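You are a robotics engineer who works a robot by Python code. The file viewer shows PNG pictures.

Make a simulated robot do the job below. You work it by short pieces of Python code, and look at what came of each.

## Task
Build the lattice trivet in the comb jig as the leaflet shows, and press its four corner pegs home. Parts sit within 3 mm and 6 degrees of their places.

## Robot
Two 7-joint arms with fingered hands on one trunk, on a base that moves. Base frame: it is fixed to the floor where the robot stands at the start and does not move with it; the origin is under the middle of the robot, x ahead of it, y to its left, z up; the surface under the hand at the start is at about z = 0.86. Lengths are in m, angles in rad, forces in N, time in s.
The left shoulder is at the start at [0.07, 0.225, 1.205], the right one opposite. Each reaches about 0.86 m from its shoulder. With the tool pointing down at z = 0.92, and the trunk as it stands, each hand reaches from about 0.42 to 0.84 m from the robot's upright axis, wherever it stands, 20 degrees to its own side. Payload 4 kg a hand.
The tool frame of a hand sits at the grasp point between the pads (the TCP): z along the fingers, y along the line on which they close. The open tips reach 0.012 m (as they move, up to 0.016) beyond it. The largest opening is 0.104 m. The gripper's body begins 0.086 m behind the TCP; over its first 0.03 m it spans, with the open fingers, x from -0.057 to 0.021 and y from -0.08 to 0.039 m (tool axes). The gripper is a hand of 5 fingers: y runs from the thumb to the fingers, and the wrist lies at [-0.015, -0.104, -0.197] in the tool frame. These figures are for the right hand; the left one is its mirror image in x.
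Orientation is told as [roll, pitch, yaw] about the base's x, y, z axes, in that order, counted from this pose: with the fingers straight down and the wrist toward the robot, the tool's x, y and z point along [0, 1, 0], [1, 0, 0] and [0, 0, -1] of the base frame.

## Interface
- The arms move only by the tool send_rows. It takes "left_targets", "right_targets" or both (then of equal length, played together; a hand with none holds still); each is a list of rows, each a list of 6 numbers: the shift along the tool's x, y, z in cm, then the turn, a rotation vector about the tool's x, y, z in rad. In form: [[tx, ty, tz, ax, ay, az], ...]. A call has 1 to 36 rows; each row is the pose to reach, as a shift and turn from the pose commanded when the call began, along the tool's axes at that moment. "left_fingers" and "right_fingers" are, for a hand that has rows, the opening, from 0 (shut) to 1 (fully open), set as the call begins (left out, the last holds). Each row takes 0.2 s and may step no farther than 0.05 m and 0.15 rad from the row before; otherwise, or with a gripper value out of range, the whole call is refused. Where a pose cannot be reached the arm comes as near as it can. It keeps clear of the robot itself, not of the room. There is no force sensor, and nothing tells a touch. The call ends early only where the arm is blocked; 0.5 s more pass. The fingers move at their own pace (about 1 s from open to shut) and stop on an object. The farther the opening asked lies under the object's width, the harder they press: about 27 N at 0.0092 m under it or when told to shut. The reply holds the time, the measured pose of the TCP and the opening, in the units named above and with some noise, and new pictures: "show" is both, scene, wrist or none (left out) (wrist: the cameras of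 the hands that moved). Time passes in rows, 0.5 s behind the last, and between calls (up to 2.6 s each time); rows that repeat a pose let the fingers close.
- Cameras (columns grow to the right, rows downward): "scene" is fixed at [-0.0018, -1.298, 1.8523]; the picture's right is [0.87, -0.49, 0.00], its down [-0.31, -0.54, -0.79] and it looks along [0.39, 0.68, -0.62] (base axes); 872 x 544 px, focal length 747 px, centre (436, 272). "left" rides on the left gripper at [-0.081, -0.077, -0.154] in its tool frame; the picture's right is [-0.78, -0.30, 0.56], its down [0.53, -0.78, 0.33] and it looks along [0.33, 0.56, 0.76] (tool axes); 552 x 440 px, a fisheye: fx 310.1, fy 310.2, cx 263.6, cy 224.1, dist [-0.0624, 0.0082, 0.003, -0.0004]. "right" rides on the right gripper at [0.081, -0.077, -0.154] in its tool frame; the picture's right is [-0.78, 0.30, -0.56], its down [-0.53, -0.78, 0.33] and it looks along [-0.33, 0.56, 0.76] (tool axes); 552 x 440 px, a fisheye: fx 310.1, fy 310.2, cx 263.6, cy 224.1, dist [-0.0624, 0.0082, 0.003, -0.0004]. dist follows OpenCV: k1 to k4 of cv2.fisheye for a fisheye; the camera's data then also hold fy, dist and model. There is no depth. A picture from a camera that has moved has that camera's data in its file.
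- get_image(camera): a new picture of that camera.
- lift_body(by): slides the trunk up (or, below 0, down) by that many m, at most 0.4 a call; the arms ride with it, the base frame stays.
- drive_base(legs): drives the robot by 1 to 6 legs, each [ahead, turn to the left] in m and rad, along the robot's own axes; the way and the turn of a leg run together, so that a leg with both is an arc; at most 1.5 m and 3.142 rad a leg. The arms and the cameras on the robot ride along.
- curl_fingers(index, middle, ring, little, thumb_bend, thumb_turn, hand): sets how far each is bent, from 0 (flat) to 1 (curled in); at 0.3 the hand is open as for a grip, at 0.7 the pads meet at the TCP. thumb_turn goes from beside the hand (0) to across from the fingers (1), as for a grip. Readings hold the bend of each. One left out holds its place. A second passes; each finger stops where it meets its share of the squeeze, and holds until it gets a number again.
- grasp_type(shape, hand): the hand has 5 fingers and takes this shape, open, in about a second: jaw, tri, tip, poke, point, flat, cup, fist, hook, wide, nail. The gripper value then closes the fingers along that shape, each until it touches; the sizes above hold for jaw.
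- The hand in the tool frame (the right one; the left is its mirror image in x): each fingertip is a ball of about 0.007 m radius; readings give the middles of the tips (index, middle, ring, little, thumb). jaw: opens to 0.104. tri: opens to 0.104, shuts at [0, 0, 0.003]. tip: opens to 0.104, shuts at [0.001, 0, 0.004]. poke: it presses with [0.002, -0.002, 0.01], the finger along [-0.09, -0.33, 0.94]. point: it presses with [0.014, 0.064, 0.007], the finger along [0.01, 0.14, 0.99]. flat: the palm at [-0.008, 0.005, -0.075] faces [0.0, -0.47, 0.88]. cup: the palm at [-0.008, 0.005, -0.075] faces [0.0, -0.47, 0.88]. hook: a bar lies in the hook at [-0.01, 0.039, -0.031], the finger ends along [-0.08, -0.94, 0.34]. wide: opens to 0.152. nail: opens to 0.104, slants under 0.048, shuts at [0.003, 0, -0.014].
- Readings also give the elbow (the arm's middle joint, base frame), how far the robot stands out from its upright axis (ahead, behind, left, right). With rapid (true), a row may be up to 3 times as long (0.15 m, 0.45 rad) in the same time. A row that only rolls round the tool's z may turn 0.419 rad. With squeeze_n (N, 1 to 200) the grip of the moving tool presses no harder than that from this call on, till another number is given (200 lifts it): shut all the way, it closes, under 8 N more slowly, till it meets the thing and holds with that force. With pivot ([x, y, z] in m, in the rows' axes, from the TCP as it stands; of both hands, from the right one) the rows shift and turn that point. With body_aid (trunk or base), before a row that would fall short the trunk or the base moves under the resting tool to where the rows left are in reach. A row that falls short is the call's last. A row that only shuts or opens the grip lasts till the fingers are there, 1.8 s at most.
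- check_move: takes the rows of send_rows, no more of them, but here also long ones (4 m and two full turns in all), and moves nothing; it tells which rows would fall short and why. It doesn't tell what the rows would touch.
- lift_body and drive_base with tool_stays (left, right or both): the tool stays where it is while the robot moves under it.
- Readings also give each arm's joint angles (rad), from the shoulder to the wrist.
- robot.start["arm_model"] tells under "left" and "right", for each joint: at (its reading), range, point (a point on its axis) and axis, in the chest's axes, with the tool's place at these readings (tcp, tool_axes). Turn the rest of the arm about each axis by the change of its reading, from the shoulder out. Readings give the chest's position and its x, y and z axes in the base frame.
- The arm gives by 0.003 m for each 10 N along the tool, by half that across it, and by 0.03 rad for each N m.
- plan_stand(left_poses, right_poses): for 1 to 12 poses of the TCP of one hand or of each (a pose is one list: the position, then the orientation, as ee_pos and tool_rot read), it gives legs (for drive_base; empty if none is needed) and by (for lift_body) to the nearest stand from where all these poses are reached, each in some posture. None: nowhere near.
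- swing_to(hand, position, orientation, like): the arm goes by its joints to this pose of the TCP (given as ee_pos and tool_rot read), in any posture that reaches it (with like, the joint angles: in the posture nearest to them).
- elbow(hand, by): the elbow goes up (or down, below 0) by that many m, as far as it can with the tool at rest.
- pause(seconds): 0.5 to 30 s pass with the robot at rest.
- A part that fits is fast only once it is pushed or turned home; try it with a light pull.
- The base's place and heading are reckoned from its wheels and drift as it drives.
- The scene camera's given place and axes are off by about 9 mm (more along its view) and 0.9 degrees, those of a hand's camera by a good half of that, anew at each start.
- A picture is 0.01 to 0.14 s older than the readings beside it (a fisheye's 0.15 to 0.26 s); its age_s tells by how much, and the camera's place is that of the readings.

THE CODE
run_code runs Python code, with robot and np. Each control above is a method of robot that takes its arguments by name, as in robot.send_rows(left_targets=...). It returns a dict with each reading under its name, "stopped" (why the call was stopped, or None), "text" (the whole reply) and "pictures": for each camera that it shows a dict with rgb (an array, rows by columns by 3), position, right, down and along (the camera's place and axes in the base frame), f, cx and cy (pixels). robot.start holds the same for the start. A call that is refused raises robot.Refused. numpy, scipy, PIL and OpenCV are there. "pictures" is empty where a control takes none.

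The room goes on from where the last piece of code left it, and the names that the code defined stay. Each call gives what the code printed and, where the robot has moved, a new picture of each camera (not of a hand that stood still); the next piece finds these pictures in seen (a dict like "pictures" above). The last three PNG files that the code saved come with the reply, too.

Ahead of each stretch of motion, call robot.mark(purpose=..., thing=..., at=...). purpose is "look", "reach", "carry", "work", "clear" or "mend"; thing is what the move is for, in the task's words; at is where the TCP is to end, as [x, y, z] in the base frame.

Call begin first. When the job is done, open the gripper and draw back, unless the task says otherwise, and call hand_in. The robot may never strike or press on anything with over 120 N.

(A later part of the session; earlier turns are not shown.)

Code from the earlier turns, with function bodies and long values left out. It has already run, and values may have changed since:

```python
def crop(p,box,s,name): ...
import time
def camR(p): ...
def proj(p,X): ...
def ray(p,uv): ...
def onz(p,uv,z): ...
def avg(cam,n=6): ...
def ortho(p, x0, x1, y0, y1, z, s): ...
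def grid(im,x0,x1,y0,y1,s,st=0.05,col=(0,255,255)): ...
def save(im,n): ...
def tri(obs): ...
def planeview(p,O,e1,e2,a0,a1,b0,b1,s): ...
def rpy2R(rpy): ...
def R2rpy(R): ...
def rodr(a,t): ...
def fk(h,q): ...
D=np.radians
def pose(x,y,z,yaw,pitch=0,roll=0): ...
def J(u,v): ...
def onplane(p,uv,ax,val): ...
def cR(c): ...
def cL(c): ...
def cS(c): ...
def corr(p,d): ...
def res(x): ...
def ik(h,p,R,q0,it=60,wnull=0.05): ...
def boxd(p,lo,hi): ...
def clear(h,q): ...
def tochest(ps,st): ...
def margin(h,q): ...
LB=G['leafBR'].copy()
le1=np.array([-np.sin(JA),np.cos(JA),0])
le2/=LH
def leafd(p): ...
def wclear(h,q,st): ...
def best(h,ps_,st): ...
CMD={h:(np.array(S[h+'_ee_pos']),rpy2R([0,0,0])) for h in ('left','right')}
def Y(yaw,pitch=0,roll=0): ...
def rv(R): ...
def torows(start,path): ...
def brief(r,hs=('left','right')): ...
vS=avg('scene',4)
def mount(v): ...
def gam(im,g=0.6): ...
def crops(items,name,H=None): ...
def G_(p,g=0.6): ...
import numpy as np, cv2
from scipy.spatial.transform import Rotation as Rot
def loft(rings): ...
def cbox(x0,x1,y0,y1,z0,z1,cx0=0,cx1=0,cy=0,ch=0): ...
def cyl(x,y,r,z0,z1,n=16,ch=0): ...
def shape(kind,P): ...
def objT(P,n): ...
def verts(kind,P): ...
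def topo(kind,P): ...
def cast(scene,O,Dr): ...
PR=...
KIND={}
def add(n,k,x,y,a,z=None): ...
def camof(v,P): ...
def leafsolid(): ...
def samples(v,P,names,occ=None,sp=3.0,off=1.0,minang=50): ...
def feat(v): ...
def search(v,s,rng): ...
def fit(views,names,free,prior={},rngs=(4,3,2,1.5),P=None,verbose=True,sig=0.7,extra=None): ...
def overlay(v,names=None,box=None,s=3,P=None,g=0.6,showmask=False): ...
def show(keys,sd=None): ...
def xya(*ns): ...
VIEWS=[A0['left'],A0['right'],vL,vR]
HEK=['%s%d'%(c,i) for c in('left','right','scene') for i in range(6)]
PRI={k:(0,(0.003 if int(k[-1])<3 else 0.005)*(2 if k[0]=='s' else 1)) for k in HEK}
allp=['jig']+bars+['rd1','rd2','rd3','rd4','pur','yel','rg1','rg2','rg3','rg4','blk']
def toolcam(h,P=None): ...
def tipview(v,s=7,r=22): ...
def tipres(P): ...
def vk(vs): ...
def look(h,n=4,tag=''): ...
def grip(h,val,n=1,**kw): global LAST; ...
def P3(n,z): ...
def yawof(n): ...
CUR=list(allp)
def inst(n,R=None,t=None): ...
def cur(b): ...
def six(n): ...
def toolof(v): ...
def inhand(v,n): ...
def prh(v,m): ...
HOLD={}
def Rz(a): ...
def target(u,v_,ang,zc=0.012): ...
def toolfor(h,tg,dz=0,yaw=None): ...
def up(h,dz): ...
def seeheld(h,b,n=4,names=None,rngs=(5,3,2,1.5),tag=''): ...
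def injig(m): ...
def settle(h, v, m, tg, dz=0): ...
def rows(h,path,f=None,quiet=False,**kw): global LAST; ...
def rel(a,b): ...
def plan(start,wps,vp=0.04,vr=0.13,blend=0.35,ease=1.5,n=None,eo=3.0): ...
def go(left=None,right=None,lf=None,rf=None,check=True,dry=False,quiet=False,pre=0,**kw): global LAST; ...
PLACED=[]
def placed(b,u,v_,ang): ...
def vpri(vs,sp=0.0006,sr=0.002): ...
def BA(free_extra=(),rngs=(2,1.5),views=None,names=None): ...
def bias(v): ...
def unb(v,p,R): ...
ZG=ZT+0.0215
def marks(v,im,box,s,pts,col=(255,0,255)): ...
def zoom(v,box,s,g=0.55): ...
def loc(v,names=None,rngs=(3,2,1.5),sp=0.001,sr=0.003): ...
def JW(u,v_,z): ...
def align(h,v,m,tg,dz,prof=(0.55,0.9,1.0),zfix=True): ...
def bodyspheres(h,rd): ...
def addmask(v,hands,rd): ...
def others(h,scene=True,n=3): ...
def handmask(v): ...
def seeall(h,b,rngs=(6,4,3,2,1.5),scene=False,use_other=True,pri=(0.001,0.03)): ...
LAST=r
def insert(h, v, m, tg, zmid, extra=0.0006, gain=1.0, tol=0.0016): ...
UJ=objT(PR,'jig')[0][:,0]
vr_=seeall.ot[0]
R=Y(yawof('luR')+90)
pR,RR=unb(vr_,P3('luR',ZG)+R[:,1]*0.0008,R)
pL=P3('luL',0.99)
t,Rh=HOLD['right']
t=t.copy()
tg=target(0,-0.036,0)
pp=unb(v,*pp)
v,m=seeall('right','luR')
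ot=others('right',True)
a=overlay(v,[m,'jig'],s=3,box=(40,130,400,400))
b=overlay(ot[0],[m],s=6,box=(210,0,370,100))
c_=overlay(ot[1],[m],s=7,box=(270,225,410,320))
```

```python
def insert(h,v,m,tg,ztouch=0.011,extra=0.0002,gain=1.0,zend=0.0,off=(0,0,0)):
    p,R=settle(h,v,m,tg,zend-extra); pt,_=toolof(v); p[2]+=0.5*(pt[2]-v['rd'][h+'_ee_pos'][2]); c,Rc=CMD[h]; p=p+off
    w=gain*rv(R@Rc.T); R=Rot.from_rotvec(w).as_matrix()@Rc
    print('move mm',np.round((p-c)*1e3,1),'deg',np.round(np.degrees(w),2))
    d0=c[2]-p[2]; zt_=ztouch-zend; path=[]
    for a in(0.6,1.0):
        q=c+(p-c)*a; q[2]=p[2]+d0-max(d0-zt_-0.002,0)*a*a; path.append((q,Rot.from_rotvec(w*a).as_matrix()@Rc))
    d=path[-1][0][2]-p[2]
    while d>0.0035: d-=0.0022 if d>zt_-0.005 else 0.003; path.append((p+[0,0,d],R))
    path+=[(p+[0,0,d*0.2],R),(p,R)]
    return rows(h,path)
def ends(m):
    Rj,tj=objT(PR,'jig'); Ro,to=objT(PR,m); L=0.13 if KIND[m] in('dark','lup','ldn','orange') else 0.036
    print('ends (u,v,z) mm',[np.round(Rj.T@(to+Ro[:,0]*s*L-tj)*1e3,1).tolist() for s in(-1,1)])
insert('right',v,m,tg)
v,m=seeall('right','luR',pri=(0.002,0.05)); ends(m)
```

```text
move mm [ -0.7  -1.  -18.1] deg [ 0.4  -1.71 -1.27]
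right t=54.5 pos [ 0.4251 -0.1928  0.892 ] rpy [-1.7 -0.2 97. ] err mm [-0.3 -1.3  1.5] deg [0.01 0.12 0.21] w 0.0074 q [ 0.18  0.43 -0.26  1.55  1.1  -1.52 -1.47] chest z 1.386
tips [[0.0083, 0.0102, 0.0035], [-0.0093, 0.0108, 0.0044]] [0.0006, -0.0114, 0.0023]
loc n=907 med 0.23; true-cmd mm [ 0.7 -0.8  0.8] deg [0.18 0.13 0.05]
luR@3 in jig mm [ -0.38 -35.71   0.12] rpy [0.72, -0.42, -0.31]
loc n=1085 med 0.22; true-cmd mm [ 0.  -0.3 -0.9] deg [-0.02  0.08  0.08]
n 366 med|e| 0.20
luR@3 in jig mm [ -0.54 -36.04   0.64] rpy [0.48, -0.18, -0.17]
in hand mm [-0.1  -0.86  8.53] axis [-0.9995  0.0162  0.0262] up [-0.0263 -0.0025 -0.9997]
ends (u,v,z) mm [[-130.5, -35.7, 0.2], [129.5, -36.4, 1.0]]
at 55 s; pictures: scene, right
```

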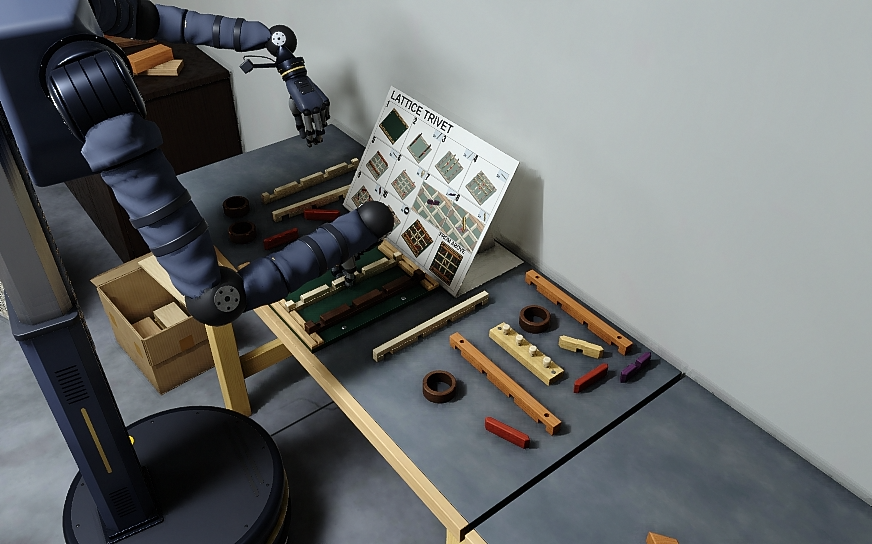

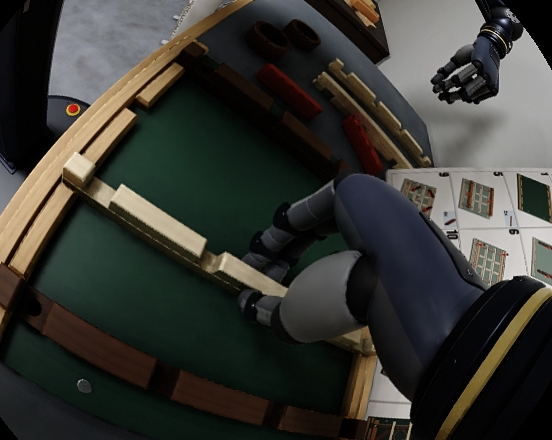

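```python
placed('luR',0,-0.036,0)
vl=seeall.ot[0]; R=Y(yawof('luL')-90); pL,RL=unb(vl,P3('luL',ZG),R)
robot.mark(purpose='reach',thing='left light bar, notches up',at=list(pL))
go(right=[up('right',0.05)+(0.02,),(P3('ldR',0.94),Y(yawof('ldR')+90))],left=[(pL+[0,0,0.025],RL),(pL,RL,0.014)],rf=0.22,pre=1,vp=0.04)
def astride(h,b,close,dy=-0.0006,tol=0.002,zg=None):
    v=look(h,3,tag='astride '+b); m=inst(cur(b)); loc(v); fit([v],[m],xya(m),rngs=(4,3,2,1.5),verbose=False); prh(v,m)
    t,Rh=inhand(v,m); e=LAST[h+'_ee_pos'][2]-CMD[h][0][2]
    if e>tol or abs(t[1])>0.004: save(overlay(v,s=2.7),'a.png'); raise RuntimeError('not astride cleanly')
    t[1]=dy; HOLD[h]=(t,Rh); grip(h,close,squeeze_n=200); return v
v=astride('left','luL',0.048)
tg=target(0,0.036,0); pp=unb(v,*toolfor('left',tg,0.0165,yaw=-82))
robot.mark(purpose='carry',thing='left light bar, notches up',at=list(toolfor('left',tg,0,yaw=-82)[0]))
go(left=[up('left',0.06)+(0.025,),(JW(-0.01,0.285,ZG+0.062),pp[1]),(pp[0]+[0,0,0.035],pp[1]),pp+(0.014,)],vp=0.038,blend=0.35)
v,m=seeall('left','luL'); ends(m)
```

```text
left t=58.2 pos [0.5244 0.2186 0.8809] rpy [  0.   -0.1 -81. ] err mm [ 0.2 -0.3 -0.2] deg [-0.14  0.06  0.27] w 0.0259 q [ 0.74  0.71 -1.13  1.17  1.73 -0.94 -1.33] chest z 1.3862
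right t=58.2 pos [ 0.5215 -0.3809  0.9395] rpy [-0.1 -0.2 98.5] err mm [-1.1 -0.5 -0.5] deg [ 0.19 -0.09  0.2 ] w 0.021 q [ 0.65  0.58 -0.23  0.85  1.21 -1.73 -1.92] chest z 1.3862
  tips [[-0.009, 0.0197, 0.0038], [0.0089, 0.0199, 0.0046]] [0.0, -0.0206, 0.0035]
  tips [[0.0077, 0.0179, 0.004], [-0.0087, 0.018, 0.0033]] [0.0006, -0.02, 0.0029]
loc n=577 med 0.22; true-cmd mm [-0.6  0.6 -0.5] deg [-0.15  0.17  0.24]
in hand mm [0.09 0.47 9.9 ] axis [ 1.      0.0018 -0.002 ] up [-0.002   0.0019 -1.    ]
left t=59.5 pos [0.5245 0.2189 0.8806] rpy [  0.   -0.1 -81. ] err mm [ 0.3  0.  -0.5] deg [-0.08  0.07  0.27] w 0.0137 q [ 0.74  0.7  -1.13  1.17  1.73 -0.94 -1.33] chest z 1.3862
tips [[-0.0087, 0.0125, 0.0024], [0.0082, 0.0119, 0.0016]] [-0.0009, -0.0085, 0.0016] bend [0.67, 0.67, 0.98, 0.99, 0.66, 1.0]
left t=63.7 pos [ 0.4175 -0.1236  0.909 ] rpy [ -0.1  -0.2 -81.9] err mm [-0.2 -0.9  0. ] deg [-0.27  0.16  0.27] w 0.012 q [ 0.73  0.18 -1.35  1.44  0.94 -0.87 -0.31] chest z 1.3859
  tips [[-0.0087, 0.0122, 0.0024], [0.0085, 0.012, 0.0026]] [0.0, -0.0101, 0.0019]
loc n=1087 med 0.21; true-cmd mm [ 0.7 -1.  -0.2] deg [-0.38  0.33  0.18]
luL@2 in jig mm [ 1.14 32.81 17.15] rpy [1.45, 0.77, 0.6]
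loc n=1026 med 0.24; true-cmd mm [ 1.1 -1.5 -0.7] deg [ 0.29 -0.24  0.05]
n 447 med|e| 0.16
luL@2 in jig mm [ 1.07 32.93 17.45] rpy [1.37, 0.87, 0.56]
in hand mm [0.29 0.94 9.26] axis [ 0.9999 -0.0091  0.01  ] up [ 0.0102  0.0292 -0.9995]
ends (u,v,z) mm [[-128.9, 31.7, 19.4], [131.0, 34.2, 15.5]]
at 64 s; pictures: scene, right, left
```

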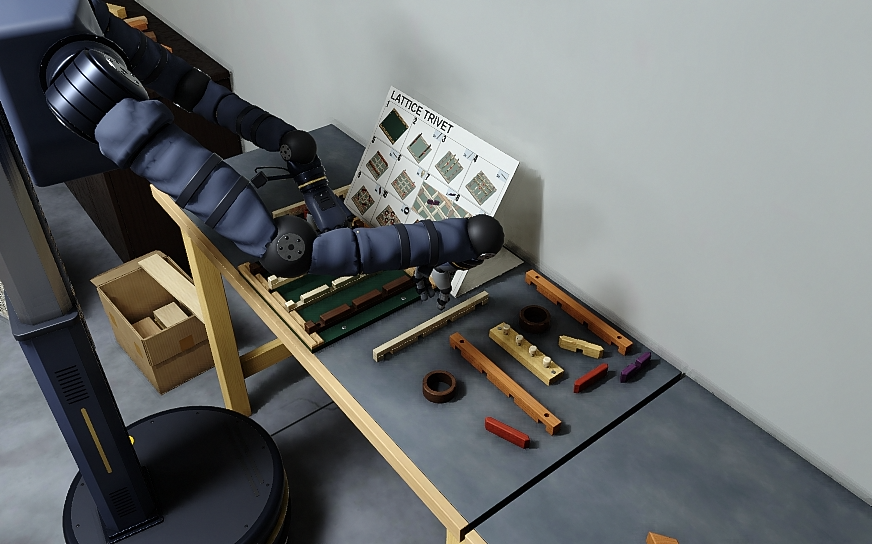

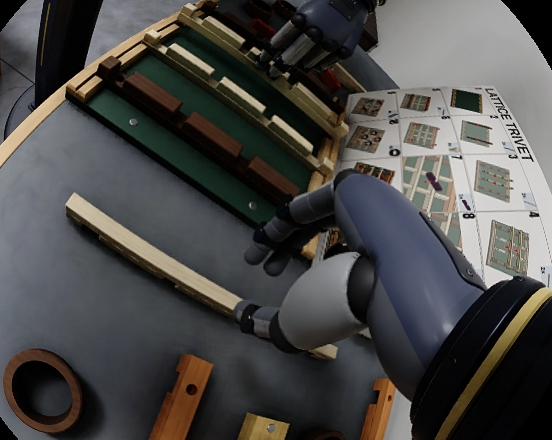

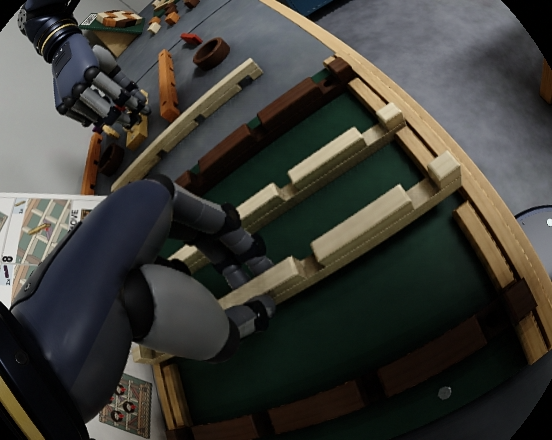

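```python
insert('left',v,m,tg)
v,m=seeall('left','luL',pri=(0.002,0.05)); ends(m)
```

```text
move mm [ -1.9   3.4 -17.8] deg [-1.23 -1.06 -0.55]
left t=65.7 pos [ 0.4159 -0.1196  0.8919] rpy [  0.7  -1.5 -82.4] err mm [ 0.  -0.3  0.7] deg [-0.24  0.26  0.36] w 0.0125 q [ 0.7   0.19 -1.35  1.42  0.94 -0.81 -0.36] chest z 1.386
tips [[-0.0079, 0.0102, 0.0034], [0.008, 0.0115, 0.0031]] [0.0, -0.0101, 0.0019]
loc n=1116 med 0.22; true-cmd mm [ 0.4 -0.7  0.1] deg [-0.23  0.39  0.21]
luL@3 in jig mm [-1.800e-01  3.604e+01 -2.000e-02] rpy [-0.55, -0.35, 0.19]
loc n=1048 med 0.23; true-cmd mm [ 0.9 -1.4 -0.6] deg [ 0.28 -0.25  0.05]
n 407 med|e| 0.27
luL@3 in jig mm [-0.24 36.12  0.37] rpy [-0.76, -0.19, 0.07]
in hand mm [0.32 1.08 8.9 ] axis [ 0.9999 -0.0094  0.006 ] up [ 0.0061  0.0132 -0.9999]
ends (u,v,z) mm [[-130.2, 36.0, -0.1], [129.8, 36.3, 0.8]]
at 66 s; pictures: scene, left
```

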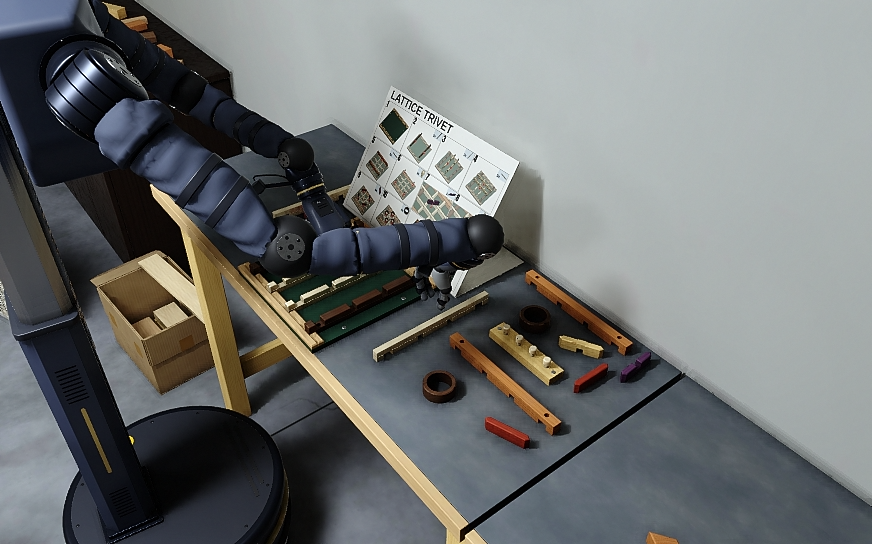

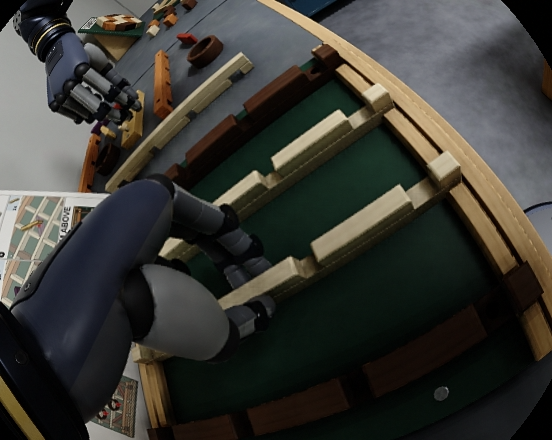

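```python
placed('luL',0,0.036,0)
vr_=seeall.ot[0]; R=Y(yawof('ldR')+90); pR,RR=unb(vr_,P3('ldR',ZG),R); mL=cur('ldL')
robot.mark(purpose='reach',thing='right light cross bar, notches down',at=list(pR))
go(left=[up('left',0.055)+(0.02,),(P3(mL,0.99)-UJ*0.02,Y(yawof(mL)-90))],right=[(pR+[0,0,0.025],RR),(pR,RR,0.01)],lf=0.22,pre=1,vp=0.04)
v=astride('right','ldR',0.048)
tg=target(-0.036,0,90); pp=toolfor('right',tg,0.030,yaw=8)
robot.mark(purpose='carry',thing='right light cross bar, notches down',at=list(toolfor('right',tg,0,yaw=8)[0]))
go(right=[up('right',0.068)+(0.025,),(pp[0]+[0,0,0.032],pp[1]),pp+(0.014,)],vp=0.035,vr=0.12,blend=0.35)
v,m=seeall('right','ldR'); ends(m)
save(overlay(v,s=2.7),'a.png')
```

```text
left t=69.5 pos [0.5027 0.1236 0.9901] rpy [  0.1   0.1 -83.9] err mm [ 1.4 -0.   0.1] deg [ 0.06 -0.05  0.24] w 0.0227 q [ 0.87  0.73 -1.16  1.59  1.53 -1.01 -0.85] chest z 1.3858
right t=69.5 pos [ 0.5212 -0.3798  0.8808] rpy [ 0.   0.1 98.5] err mm [-0.5 -0.8  0.1] deg [ 0.17 -0.26  0.25] w 0.021 q [ 0.71  0.51 -0.27  0.57  1.16 -1.61 -2.09] chest z 1.3858
  tips [[-0.0087, 0.0181, 0.0036], [0.0076, 0.0184, 0.004]] [-0.0003, -0.0205, 0.0027]
  tips [[0.0077, 0.0179, 0.004], [-0.0087, 0.018, 0.0033]] [0.0006, -0.02, 0.0029]
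loc n=558 med 0.22; true-cmd mm [ 0.9 -1.6 -0.6] deg [ 0.12 -0.24  0.11]
in hand mm [-0.25  0.07  9.5 ] axis [-1.e+00 -2.e-03 -5.e-04] up [ 5.0e-04 -2.7e-03 -1.0e+00]
right t=70.6 pos [ 0.5212 -0.38    0.8806] rpy [ 0.   0.1 98.5] err mm [-0.5 -1.  -0.1] deg [ 0.17 -0.26  0.25] w 0.0093 q [ 0.71  0.51 -0.27  0.57  1.16 -1.61 -2.09] chest z 1.3858
tips [[0.0082, 0.0112, 0.0042], [-0.0091, 0.011, 0.0035]] [-0.0011, -0.0104, 0.0013] bend [0.67, 0.67, 0.97, 0.99, 0.67, 1.0]
right t=75.0 pos [ 0.3885 -0.1627  0.9214] rpy [0.  0.3 8.3] err mm [ 1.5 -0.9 -0.2] deg [-0.05  0.12  0.2 ] w 0.0092 q [-0.28  0.22 -0.26  2.13  0.01 -1.17  0.22] chest z 1.3858
  tips [[0.0091, 0.0117, 0.0035], [-0.008, 0.0113, 0.0033]] [-0.0011, -0.0104, 0.0013]
loc n=761 med 0.21; true-cmd mm [1.2 0.2 1.2] deg [-0.13  0.04  0.05]
ldR@2 in jig mm [-33.93   0.36  31.73] rpy [-1.6, -0.63, -88.81]
loc n=1020 med 0.23; true-cmd mm [-0.   0.1 -0.5] deg [ 0.13 -0.03  0.15]
n 300 med|e| 0.16
ldR@2 in jig mm [-34.28  -0.2   32.9 ] rpy [-0.78, -0.08, -88.56]
in hand mm [-0.44  0.07  7.76] axis [-9.998e-01  2.240e-02  1.000e-04] up [ 1.0e-04  9.8e-03 -1.0e+00]
ends (u,v,z) mm [[-37.6, 129.8, 32.7], [-31.0, -130.2, 33.1]]
at 75 s; pictures: scene, right, left, a.png
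```

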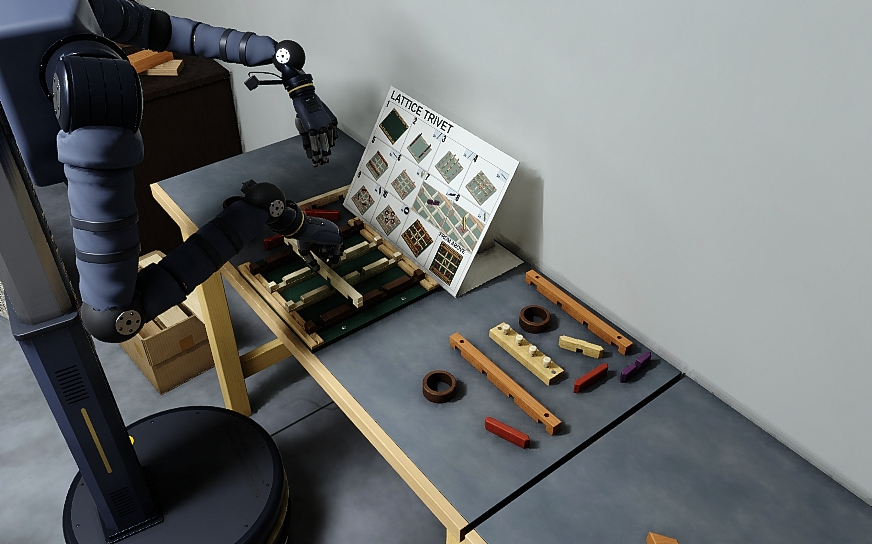

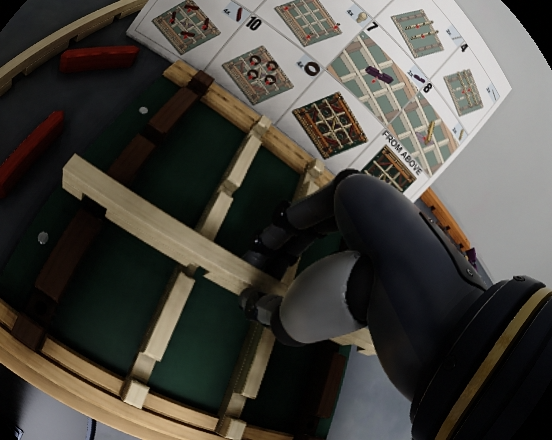

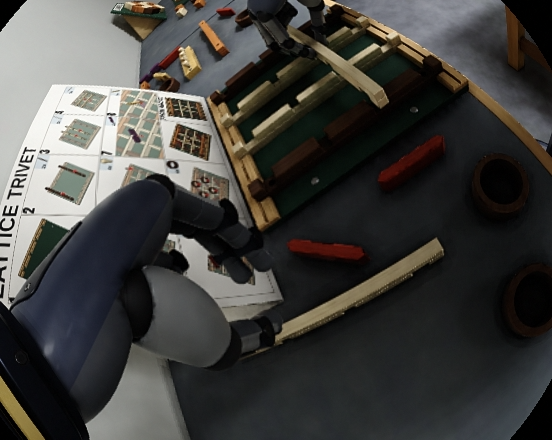

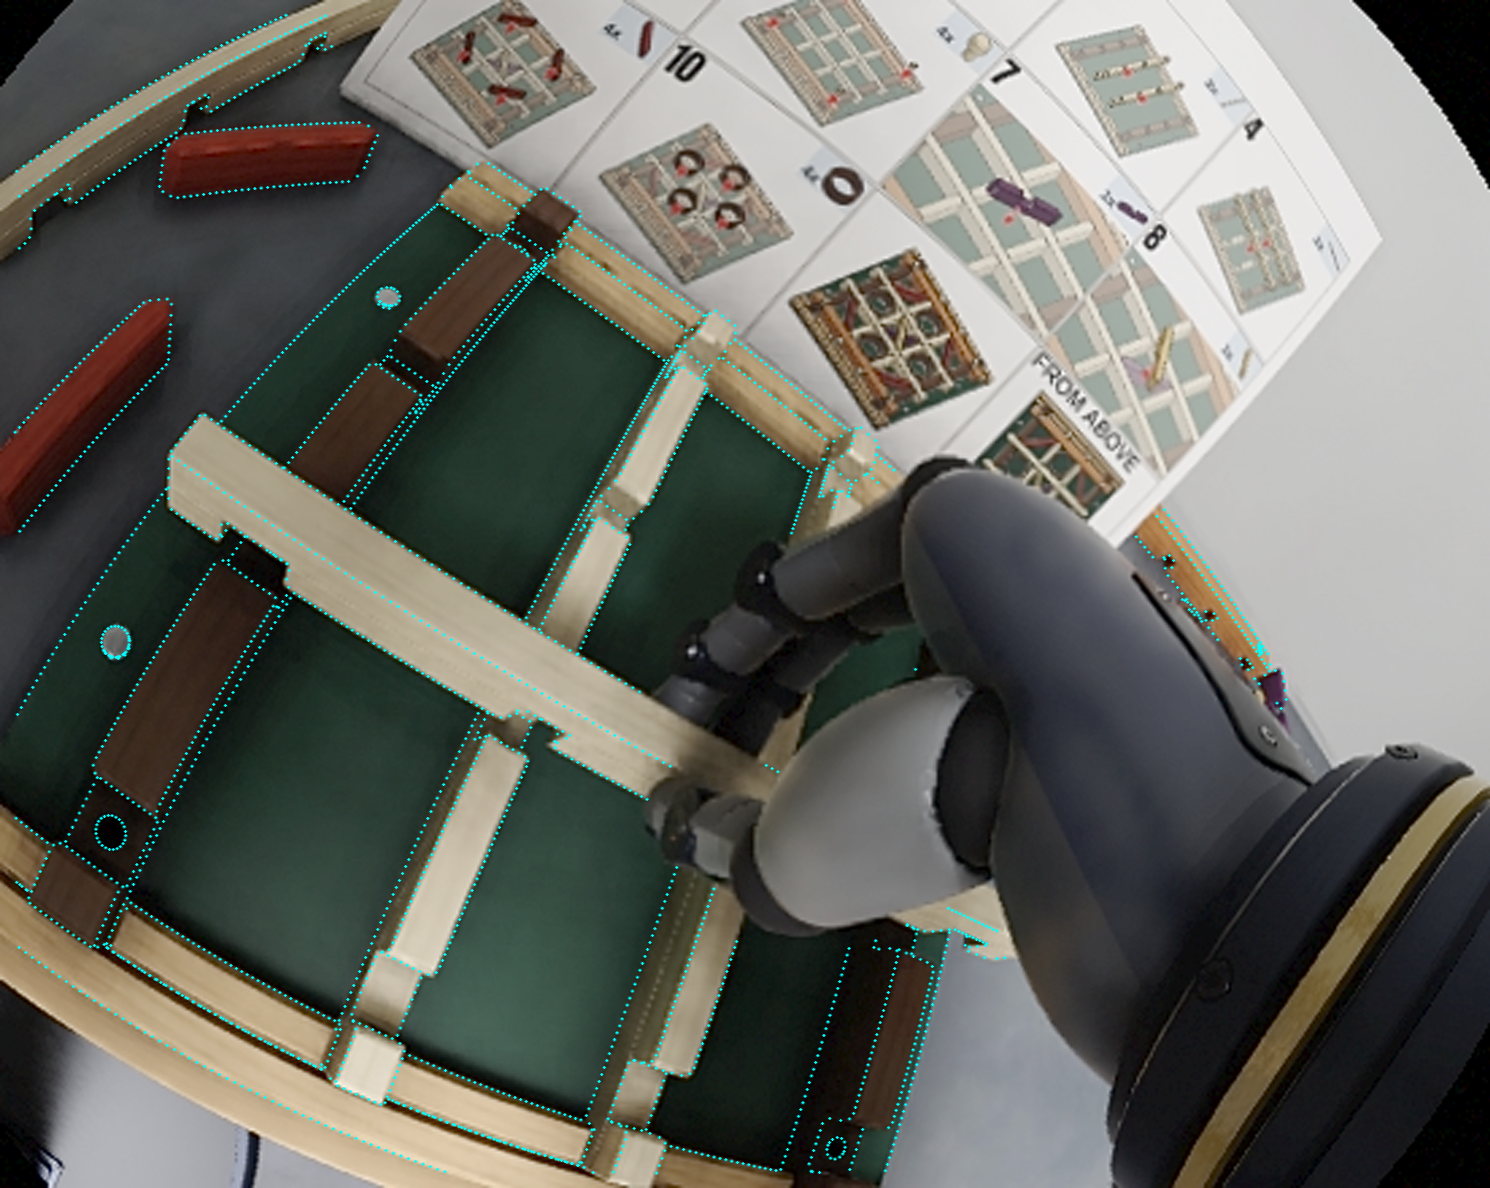

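```python
def loc(v,names=None,rngs=(3,2,1.5),sp=0.001,sr=0.003):
    v['objs']=list(CUR); names=names or [c for c in CUR if c in allp or c in PLACED]
    sd=fit([v],names,vk([v]),vpri([v],sp,sr),rngs=rngs,verbose=False)
    p,R=toolof(v); print('loc n=%d med %.2f; true-cmd mm'%(len(fit.e),np.median(np.abs(fit.e))),np.round((p-v['cmd'][0])*1e3,1),'deg',np.round(np.degrees(rv(R@v['cmd'][1].T)),2))
for i,w in enumerate(VIEWS): print(i,w['h'][0],w.get('tag'),end='; ')
sel=[0,1,2,3,4,5,8,9,10]+[i for i in range(26,len(VIEWS)) if VIEWS[i].get('tag')!='other']+[len(VIEWS)-1]
BAV=[VIEWS[i] for i in sel]; vs=BAV+[vS]; names=allp+PLACED
t=time.time()
sd=fit(vs,names,HEK+xya(*names)+['zt','t','jh','H','wl','wd','L','a','b','ni','no','c']+vk(vs),{**PRI,**vpri(vs)},rngs=(2,1.5,1.5),extra=tipres)
print(time.time()-t); show(HEK,sd);show(['zt','t','jh','H','wl','wd','L','a','b','ni','no','c'],sd);show(xya('jig'))
for n in PLACED: injig(n)
```

```text
0 l None; 1 r None; 2 l L hover dark; 3 r R hover dark; 4 r dkR gripped; 5 r dkR held; 6 r dkR held; 7 r dkR held; 8 r dkR held; 9 l L over dkL; 10 r R over luR; 11 l L astride dkL; 12 l L astride dkL 2; 13 l dkL gripped; 14 l L eased; 15 l dkL gripped; 16 l dkL held; 17 l dkL held; 18 r other; 19 l dkL held; 20 r other; 21 l dkL held; 22 r other; 23 l dkL held; 24 r other; 25 l dkL held; 26 r other; 27 l dkL held; 28 r other; 29 l dkL held; 30 r other; 31 r R astride luR; 32 r luR held; 33 l other; 34 l other; 35 r luR held; 36 l other; 37 l astride luL; 38 l luL held; 39 r other; 40 l luL held; 41 r other; 42 r astride ldR; 43 r ldR held; 44 l other; n 32208 med|e| 0.21
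14.332724809646606
left0=3.17(0.37) left1=-5.75(0.34) left2=7.61(0.54) left3=-1.93(0.79) left4=8.36(0.74) left5=-9.71(0.89) right0=2.60(0.35) right1=-1.72(0.29) right2=-1.74(0.50) right3=0.56(0.73) right4=0.04(0.67) right5=5.61(0.84) scene0=-9.09(1.13) scene1=-4.72(1.17) scene2=0.71(0.83) scene3=-16.41(0.71) scene4=11.89(0.77) scene5=-0.63(0.63)
zt=860.03(0.58) t=11.01(0.04) jh=9.87(0.05) H=23.60(0.03) wl=11.94(0.02) wd=17.83(0.03) L=271.68(0.11) a=36.08(0.04) b=111.12(0.04) ni=12.89(0.09) no=18.67(0.08) c=1.53(0.10)
jig.x=421.77 jig.y=-157.72 jig.a=7.95
dkR@6 in jig mm [   0.29 -111.4     0.49] rpy [0.0, 0.0, -0.08]
dkL@13 in jig mm [-1.0000e-02  1.1143e+02  4.2000e-01] rpy [0.0, 0.0, 0.01]
luR@4 in jig mm [ -0.14 -36.22   0.42] rpy [0.0, 0.0, -0.15]
luL@4 in jig mm [-3.000e-02  3.635e+01  4.200e-01] rpy [0.0, 0.0, 0.03]
at 75 s; pictures: none, as the robot has not moved
```

```python
def refit(v,m,ot):
    loc(v)
    for w in ot:
        if 'h' in w: loc(w)
    fr=[k for k in six(m) if not(KIND[m] in('ring','peg') and k[-1]=='a')]
    fit([v],[m],fr,rngs=(3,2,1.5),verbose=False); injig(m)
    fit([v]+ot,[m],fr,rngs=(2.5,2,1.5)); injig(m); ends(m); prh(v,m)
refit(v,m,seeall.ot)
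def target(u,v_,ang,zc=0.0122):
    R,t=objT(PR,'jig'); return t+R@[u,v_,zc],R@Rz(D(ang))
tg=target(-0.036,0,90)
insert('right',v,m,tg,ztouch=0.025)
v,m=seeall('right','ldR',pri=(0.002,0.05)); ends(m)
```

```text
loc n=1711 med 0.28; true-cmd mm [ 1.  -0.7  1.7] deg [-0.11  0.09  0.02]
loc n=1697 med 0.26; true-cmd mm [ 0.2 -0.5 -0.3] deg [ 0.09 -0.14  0.26]
ldR@2 in jig mm [-34.28   0.35  32.54] rpy [-2.2, -0.48, -88.82]
n 298 med|e| 0.13
ldR@2 in jig mm [-34.49  -0.06  33.36] rpy [-1.45, -0.05, -88.62]
ends (u,v,z) mm [[-37.6, 129.9, 33.2], [-31.4, -130.0, 33.5]]
in hand mm [ 0.05 -0.13  7.04] axis [-0.9998  0.022   0.    ] up [ 4.000e-04  2.070e-02 -9.998e-01]
move mm [ -2.   -0.2 -32.2] deg [ 0.27 -1.43 -1.38]
right t=77.7 pos [ 0.385  -0.1628  0.8904] rpy [ 0.3 -1.3  6.9] err mm [-0.1 -0.7  1.1] deg [ 0.17 -0.    0.2 ] w 0.0091 q [-0.32  0.21 -0.26  2.05 -0.03 -1.03  0.24] chest z 1.3855
tips [[0.0096, 0.01, 0.0045], [-0.0093, 0.0111, 0.0027]] [-0.0003, -0.0112, 0.0026]
loc n=1807 med 0.32; true-cmd mm [ 0.8 -0.9  2. ] deg [0.01 0.15 0.02]
ldR@3 in jig mm [-36.53  -0.16   1.91] rpy [1.3, 0.37, -89.97]
loc n=1675 med 0.30; true-cmd mm [-0.1 -0.1 -0.4] deg [ 0.06 -0.19  0.27]
n 245 med|e| 0.11
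ldR@3 in jig mm [-36.25   0.08   1.08] rpy [1.0, 0.31, -90.02]
in hand mm [ 0.2  -0.28  7.4 ] axis [-0.9998  0.0214  0.0034] up [-0.0034  0.0026 -1.    ]
ends (u,v,z) mm [[-36.2, 130.1, 1.8], [-36.3, -129.9, 0.4]]
at 78 s; pictures: scene, right
```

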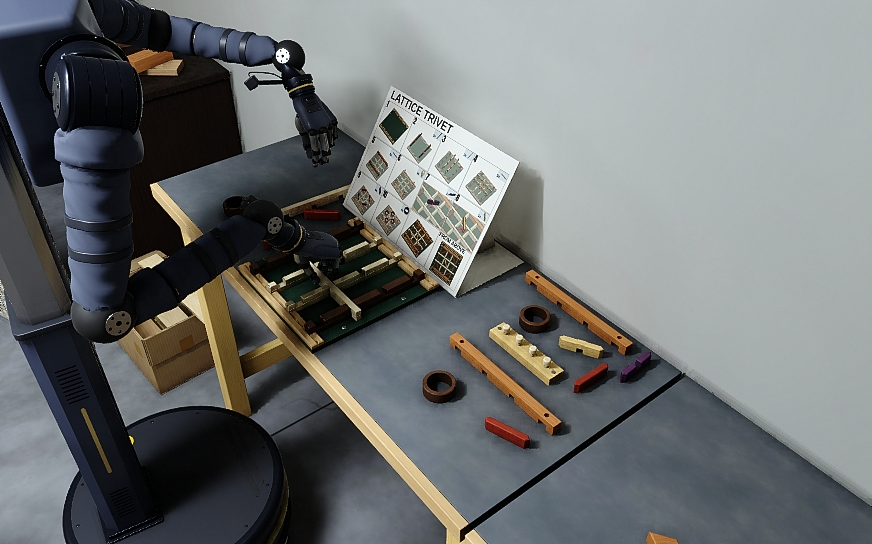

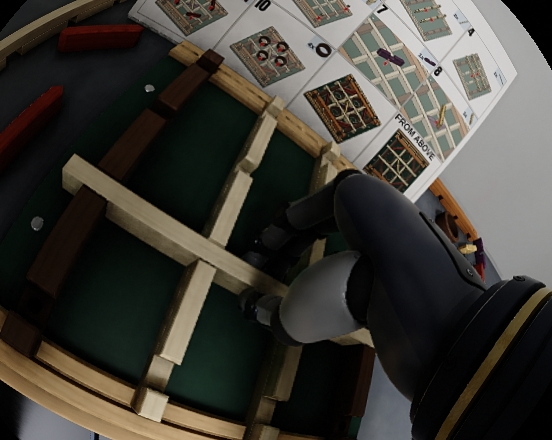

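```python
def placed(b,u,v_,ang):
    c,R=target(u,v_,ang,0.0004); m=inst(cur(b),R,c); PLACED.append(m); return m
placed('ldR',-0.036,0,90)
vl=seeall.ot[0]; mL=cur('ldL'); fit([vl],[mL],xya(mL),rngs=(3,2,1.5)); show(xya(mL))
R=Y(yawof(mL)-90); pL,RL=unb(vl,P3(mL,ZG+0.0005),R)
robot.mark(purpose='reach',thing='left light cross bar, notches down',at=list(pL))
go(right=[up('right',0.06)+(0.02,),(P3('o1',0.96),Y(yawof('o1')-90))],left=[(pL+[0,0,0.025],RL),(pL,RL,0.014)],rf=0.29,pre=1,vp=0.042)
v=astride('left','ldL',0.048,dy=0.0005)
tg=target(0.036,0,90); pp=toolfor('left',tg,0.031,yaw=8)
robot.mark(purpose='carry',thing='left light cross bar, notches down',at=list(toolfor('left',tg,0,yaw=8)[0]))
go(left=[up('left',0.068)+(0.025,),(JW(0.02,0.25,ZG+0.07),Y(-62)),(pp[0]+[0,0,0.032],pp[1]),pp+(0.014,)],vp=0.035,vr=0.12,blend=0.35)
v,m=seeall('left','ldL',scene=True); ends(m)
save(overlay(v,s=2.7),'a.png')
```

```text
n 178 med|e| 0.25
ldL@2.x=520.59 ldL@2.y=125.12 ldL@2.a=5.28
left t=82.6 pos [0.5225 0.1251 0.8822] rpy [  0.    0.1 -85. ] err mm [ 1.8 -0.1  1.1] deg [ 0.18 -0.19 -0.03] w 0.0227 q [ 0.76  0.55 -1.15  1.2   1.57 -0.94 -1.18] chest z 1.3849
right t=82.6 pos [ 0.5565 -0.5668  0.9604] rpy [-0.1  0.1  8.1] err mm [ 0.6 -0.2  0.4] deg [-0.07  0.11  0.14] w 0.0301 q [ 0.39  0.78  0.05  1.    1.06 -1.03 -0.68] chest z 1.3849
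  tips [[-0.0087, 0.0181, 0.0036], [0.0076, 0.0184, 0.004]] [-0.0003, -0.0205, 0.0027]
  tips [[0.0091, 0.0219, 0.0042], [-0.0091, 0.0226, 0.0031]] [-0.0001, -0.0233, 0.0034]
loc n=1300 med 0.36; true-cmd mm [ 0.7 -0.1 -0.6] deg [ 0.2  -0.14  0.13]
in hand mm [-0.64  0.03  8.68] axis [ 1.0e+00 -4.5e-03 -7.0e-04] up [-8.0e-04 -2.5e-03 -1.0e+00]
left t=83.9 pos [0.5225 0.1251 0.8823] rpy [  0.    0.1 -85. ] err mm [ 1.8 -0.1  1.2] deg [ 0.18 -0.19 -0.03] w 0.007 q [ 0.76  0.55 -1.15  1.2   1.57 -0.94 -1.18] chest z 1.3849
tips [[-0.0082, 0.0096, 0.0045], [0.0076, 0.0099, 0.0041]] [-0.0002, -0.0112, 0.0034] bend [0.67, 0.68, 0.98, 0.98, 0.66, 1.0]
left t=89.5 pos [ 0.4569 -0.153   0.9224] rpy [-0.1  0.2  7.6] err mm [ 0.  -0.8 -0.5] deg [-0.02  0.03 -0.07] w 0.0072 q [ 0.76 -0.16 -1.5   1.27  0.1  -1.52  1.6 ] chest z 1.3859
  tips [[-0.0091, 0.0086, 0.0043], [0.0086, 0.0094, 0.0045]] [0.0001, -0.0128, 0.0032]
loc n=1412 med 0.31; true-cmd mm [ 2.4 -1.3 -0.3] deg [-0.16  0.29 -0.12]
ldL@4 in jig mm [35.93 -1.43 31.3 ] rpy [0.8, 0.96, 89.31]
loc n=1042 med 0.17; true-cmd mm [ 1.2 -2.4 -0.2] deg [ 0.06  0.03 -0.01]
n 235 med|e| 0.15
ldL@4 in jig mm [35.93 -1.44 31.3 ] rpy [0.81, 0.96, 89.31]
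in hand mm [-0.28 -1.6   8.48] axis [0.9999 0.0055 0.0138] up [ 0.0137  0.0063 -0.9999]
ends (u,v,z) mm [[34.4, -131.4, 33.5], [37.5, 128.5, 29.1]]
at 90 s; pictures: scene, right, left, a.png
```

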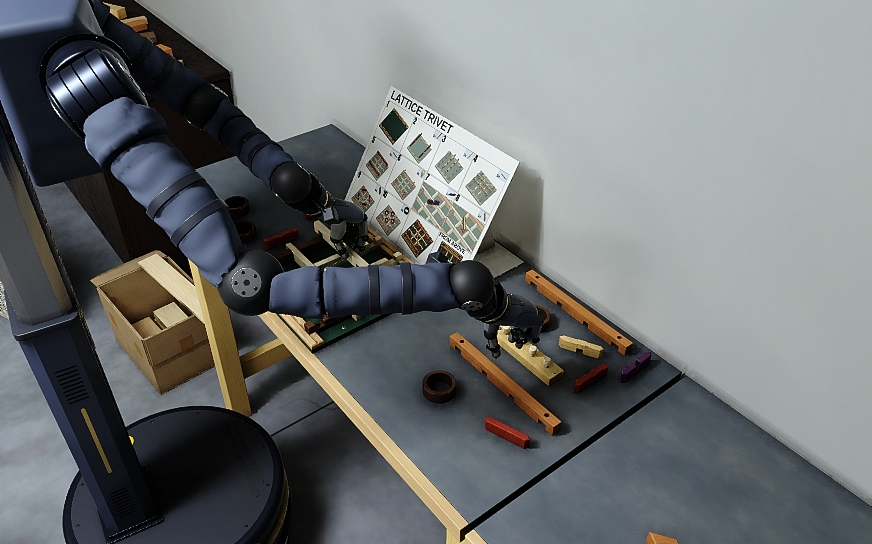

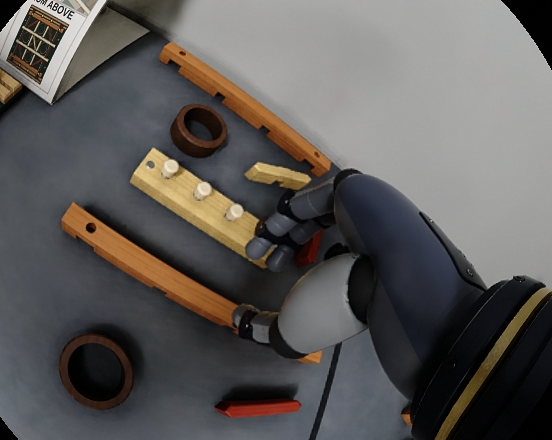

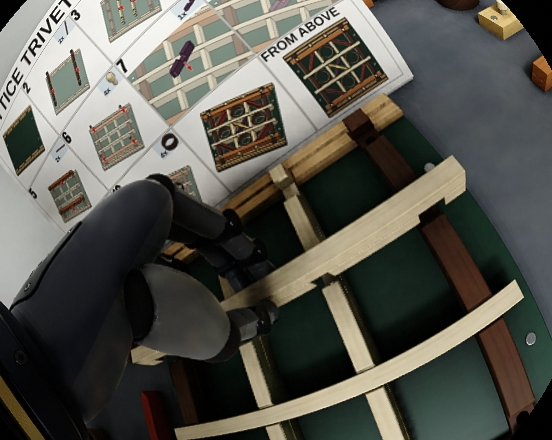

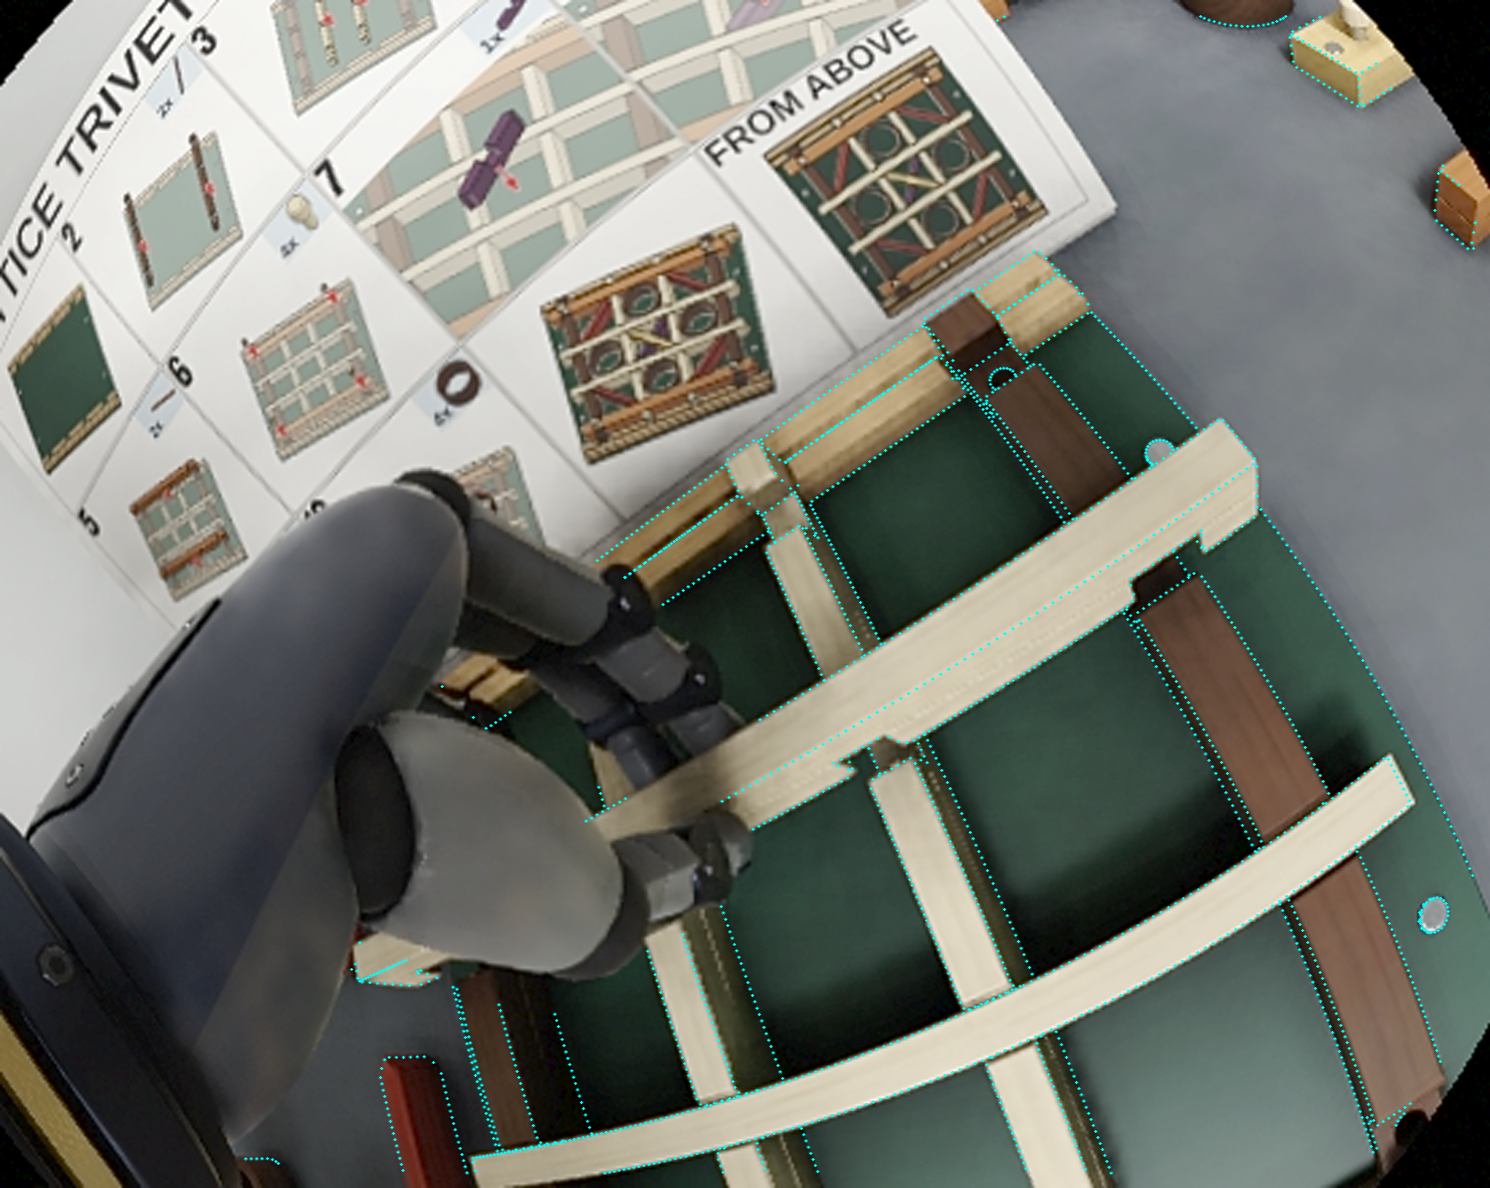

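```python
vLeaf=v; tg=target(0.036,0,90)
insert('left',v,m,tg,ztouch=0.025,gain=0.85,extra=0.0006)
v,m=seeall('left','ldL',pri=(0.002,0.05),use_other=False); ends(m)
cam=camof(vLeaf,PR)
save(planeview(G_(cam,0.75),LB,-le1,le2,-0.22,0.005,0.0,0.17,6000),'a.png')
```

```text
move mm [ -0.4   1.1 -31.4] deg [ 0.9  -0.57  0.59]
left t=92.6 pos [ 0.4563 -0.1522  0.8924] rpy [ 0.7 -0.6  8.1] err mm [-0.2 -1.1  0.8] deg [-0.07 -0.09 -0.2 ] w 0.0071 q [ 0.72 -0.19 -1.52  1.17  0.06 -1.45  1.62] chest z 1.3859
tips [[-0.0083, 0.0099, 0.0046], [0.0086, 0.0094, 0.0045]] [0.0001, -0.0128, 0.0032]
loc n=1328 med 0.30; true-cmd mm [ 2.1 -1.5  1. ] deg [-0.2   0.27 -0.23]
ldL@5 in jig mm [35.33  0.04  2.17] rpy [1.44, 0.34, 89.81]
in hand mm [ 0.   -1.55  7.51] axis [0.9998 0.0051 0.0166] up [ 0.0164  0.0294 -0.9994]
ends (u,v,z) mm [[34.9, -130.0, 2.9], [35.8, 130.0, 1.4]]
at 93 s; pictures: scene, left, a.png
```

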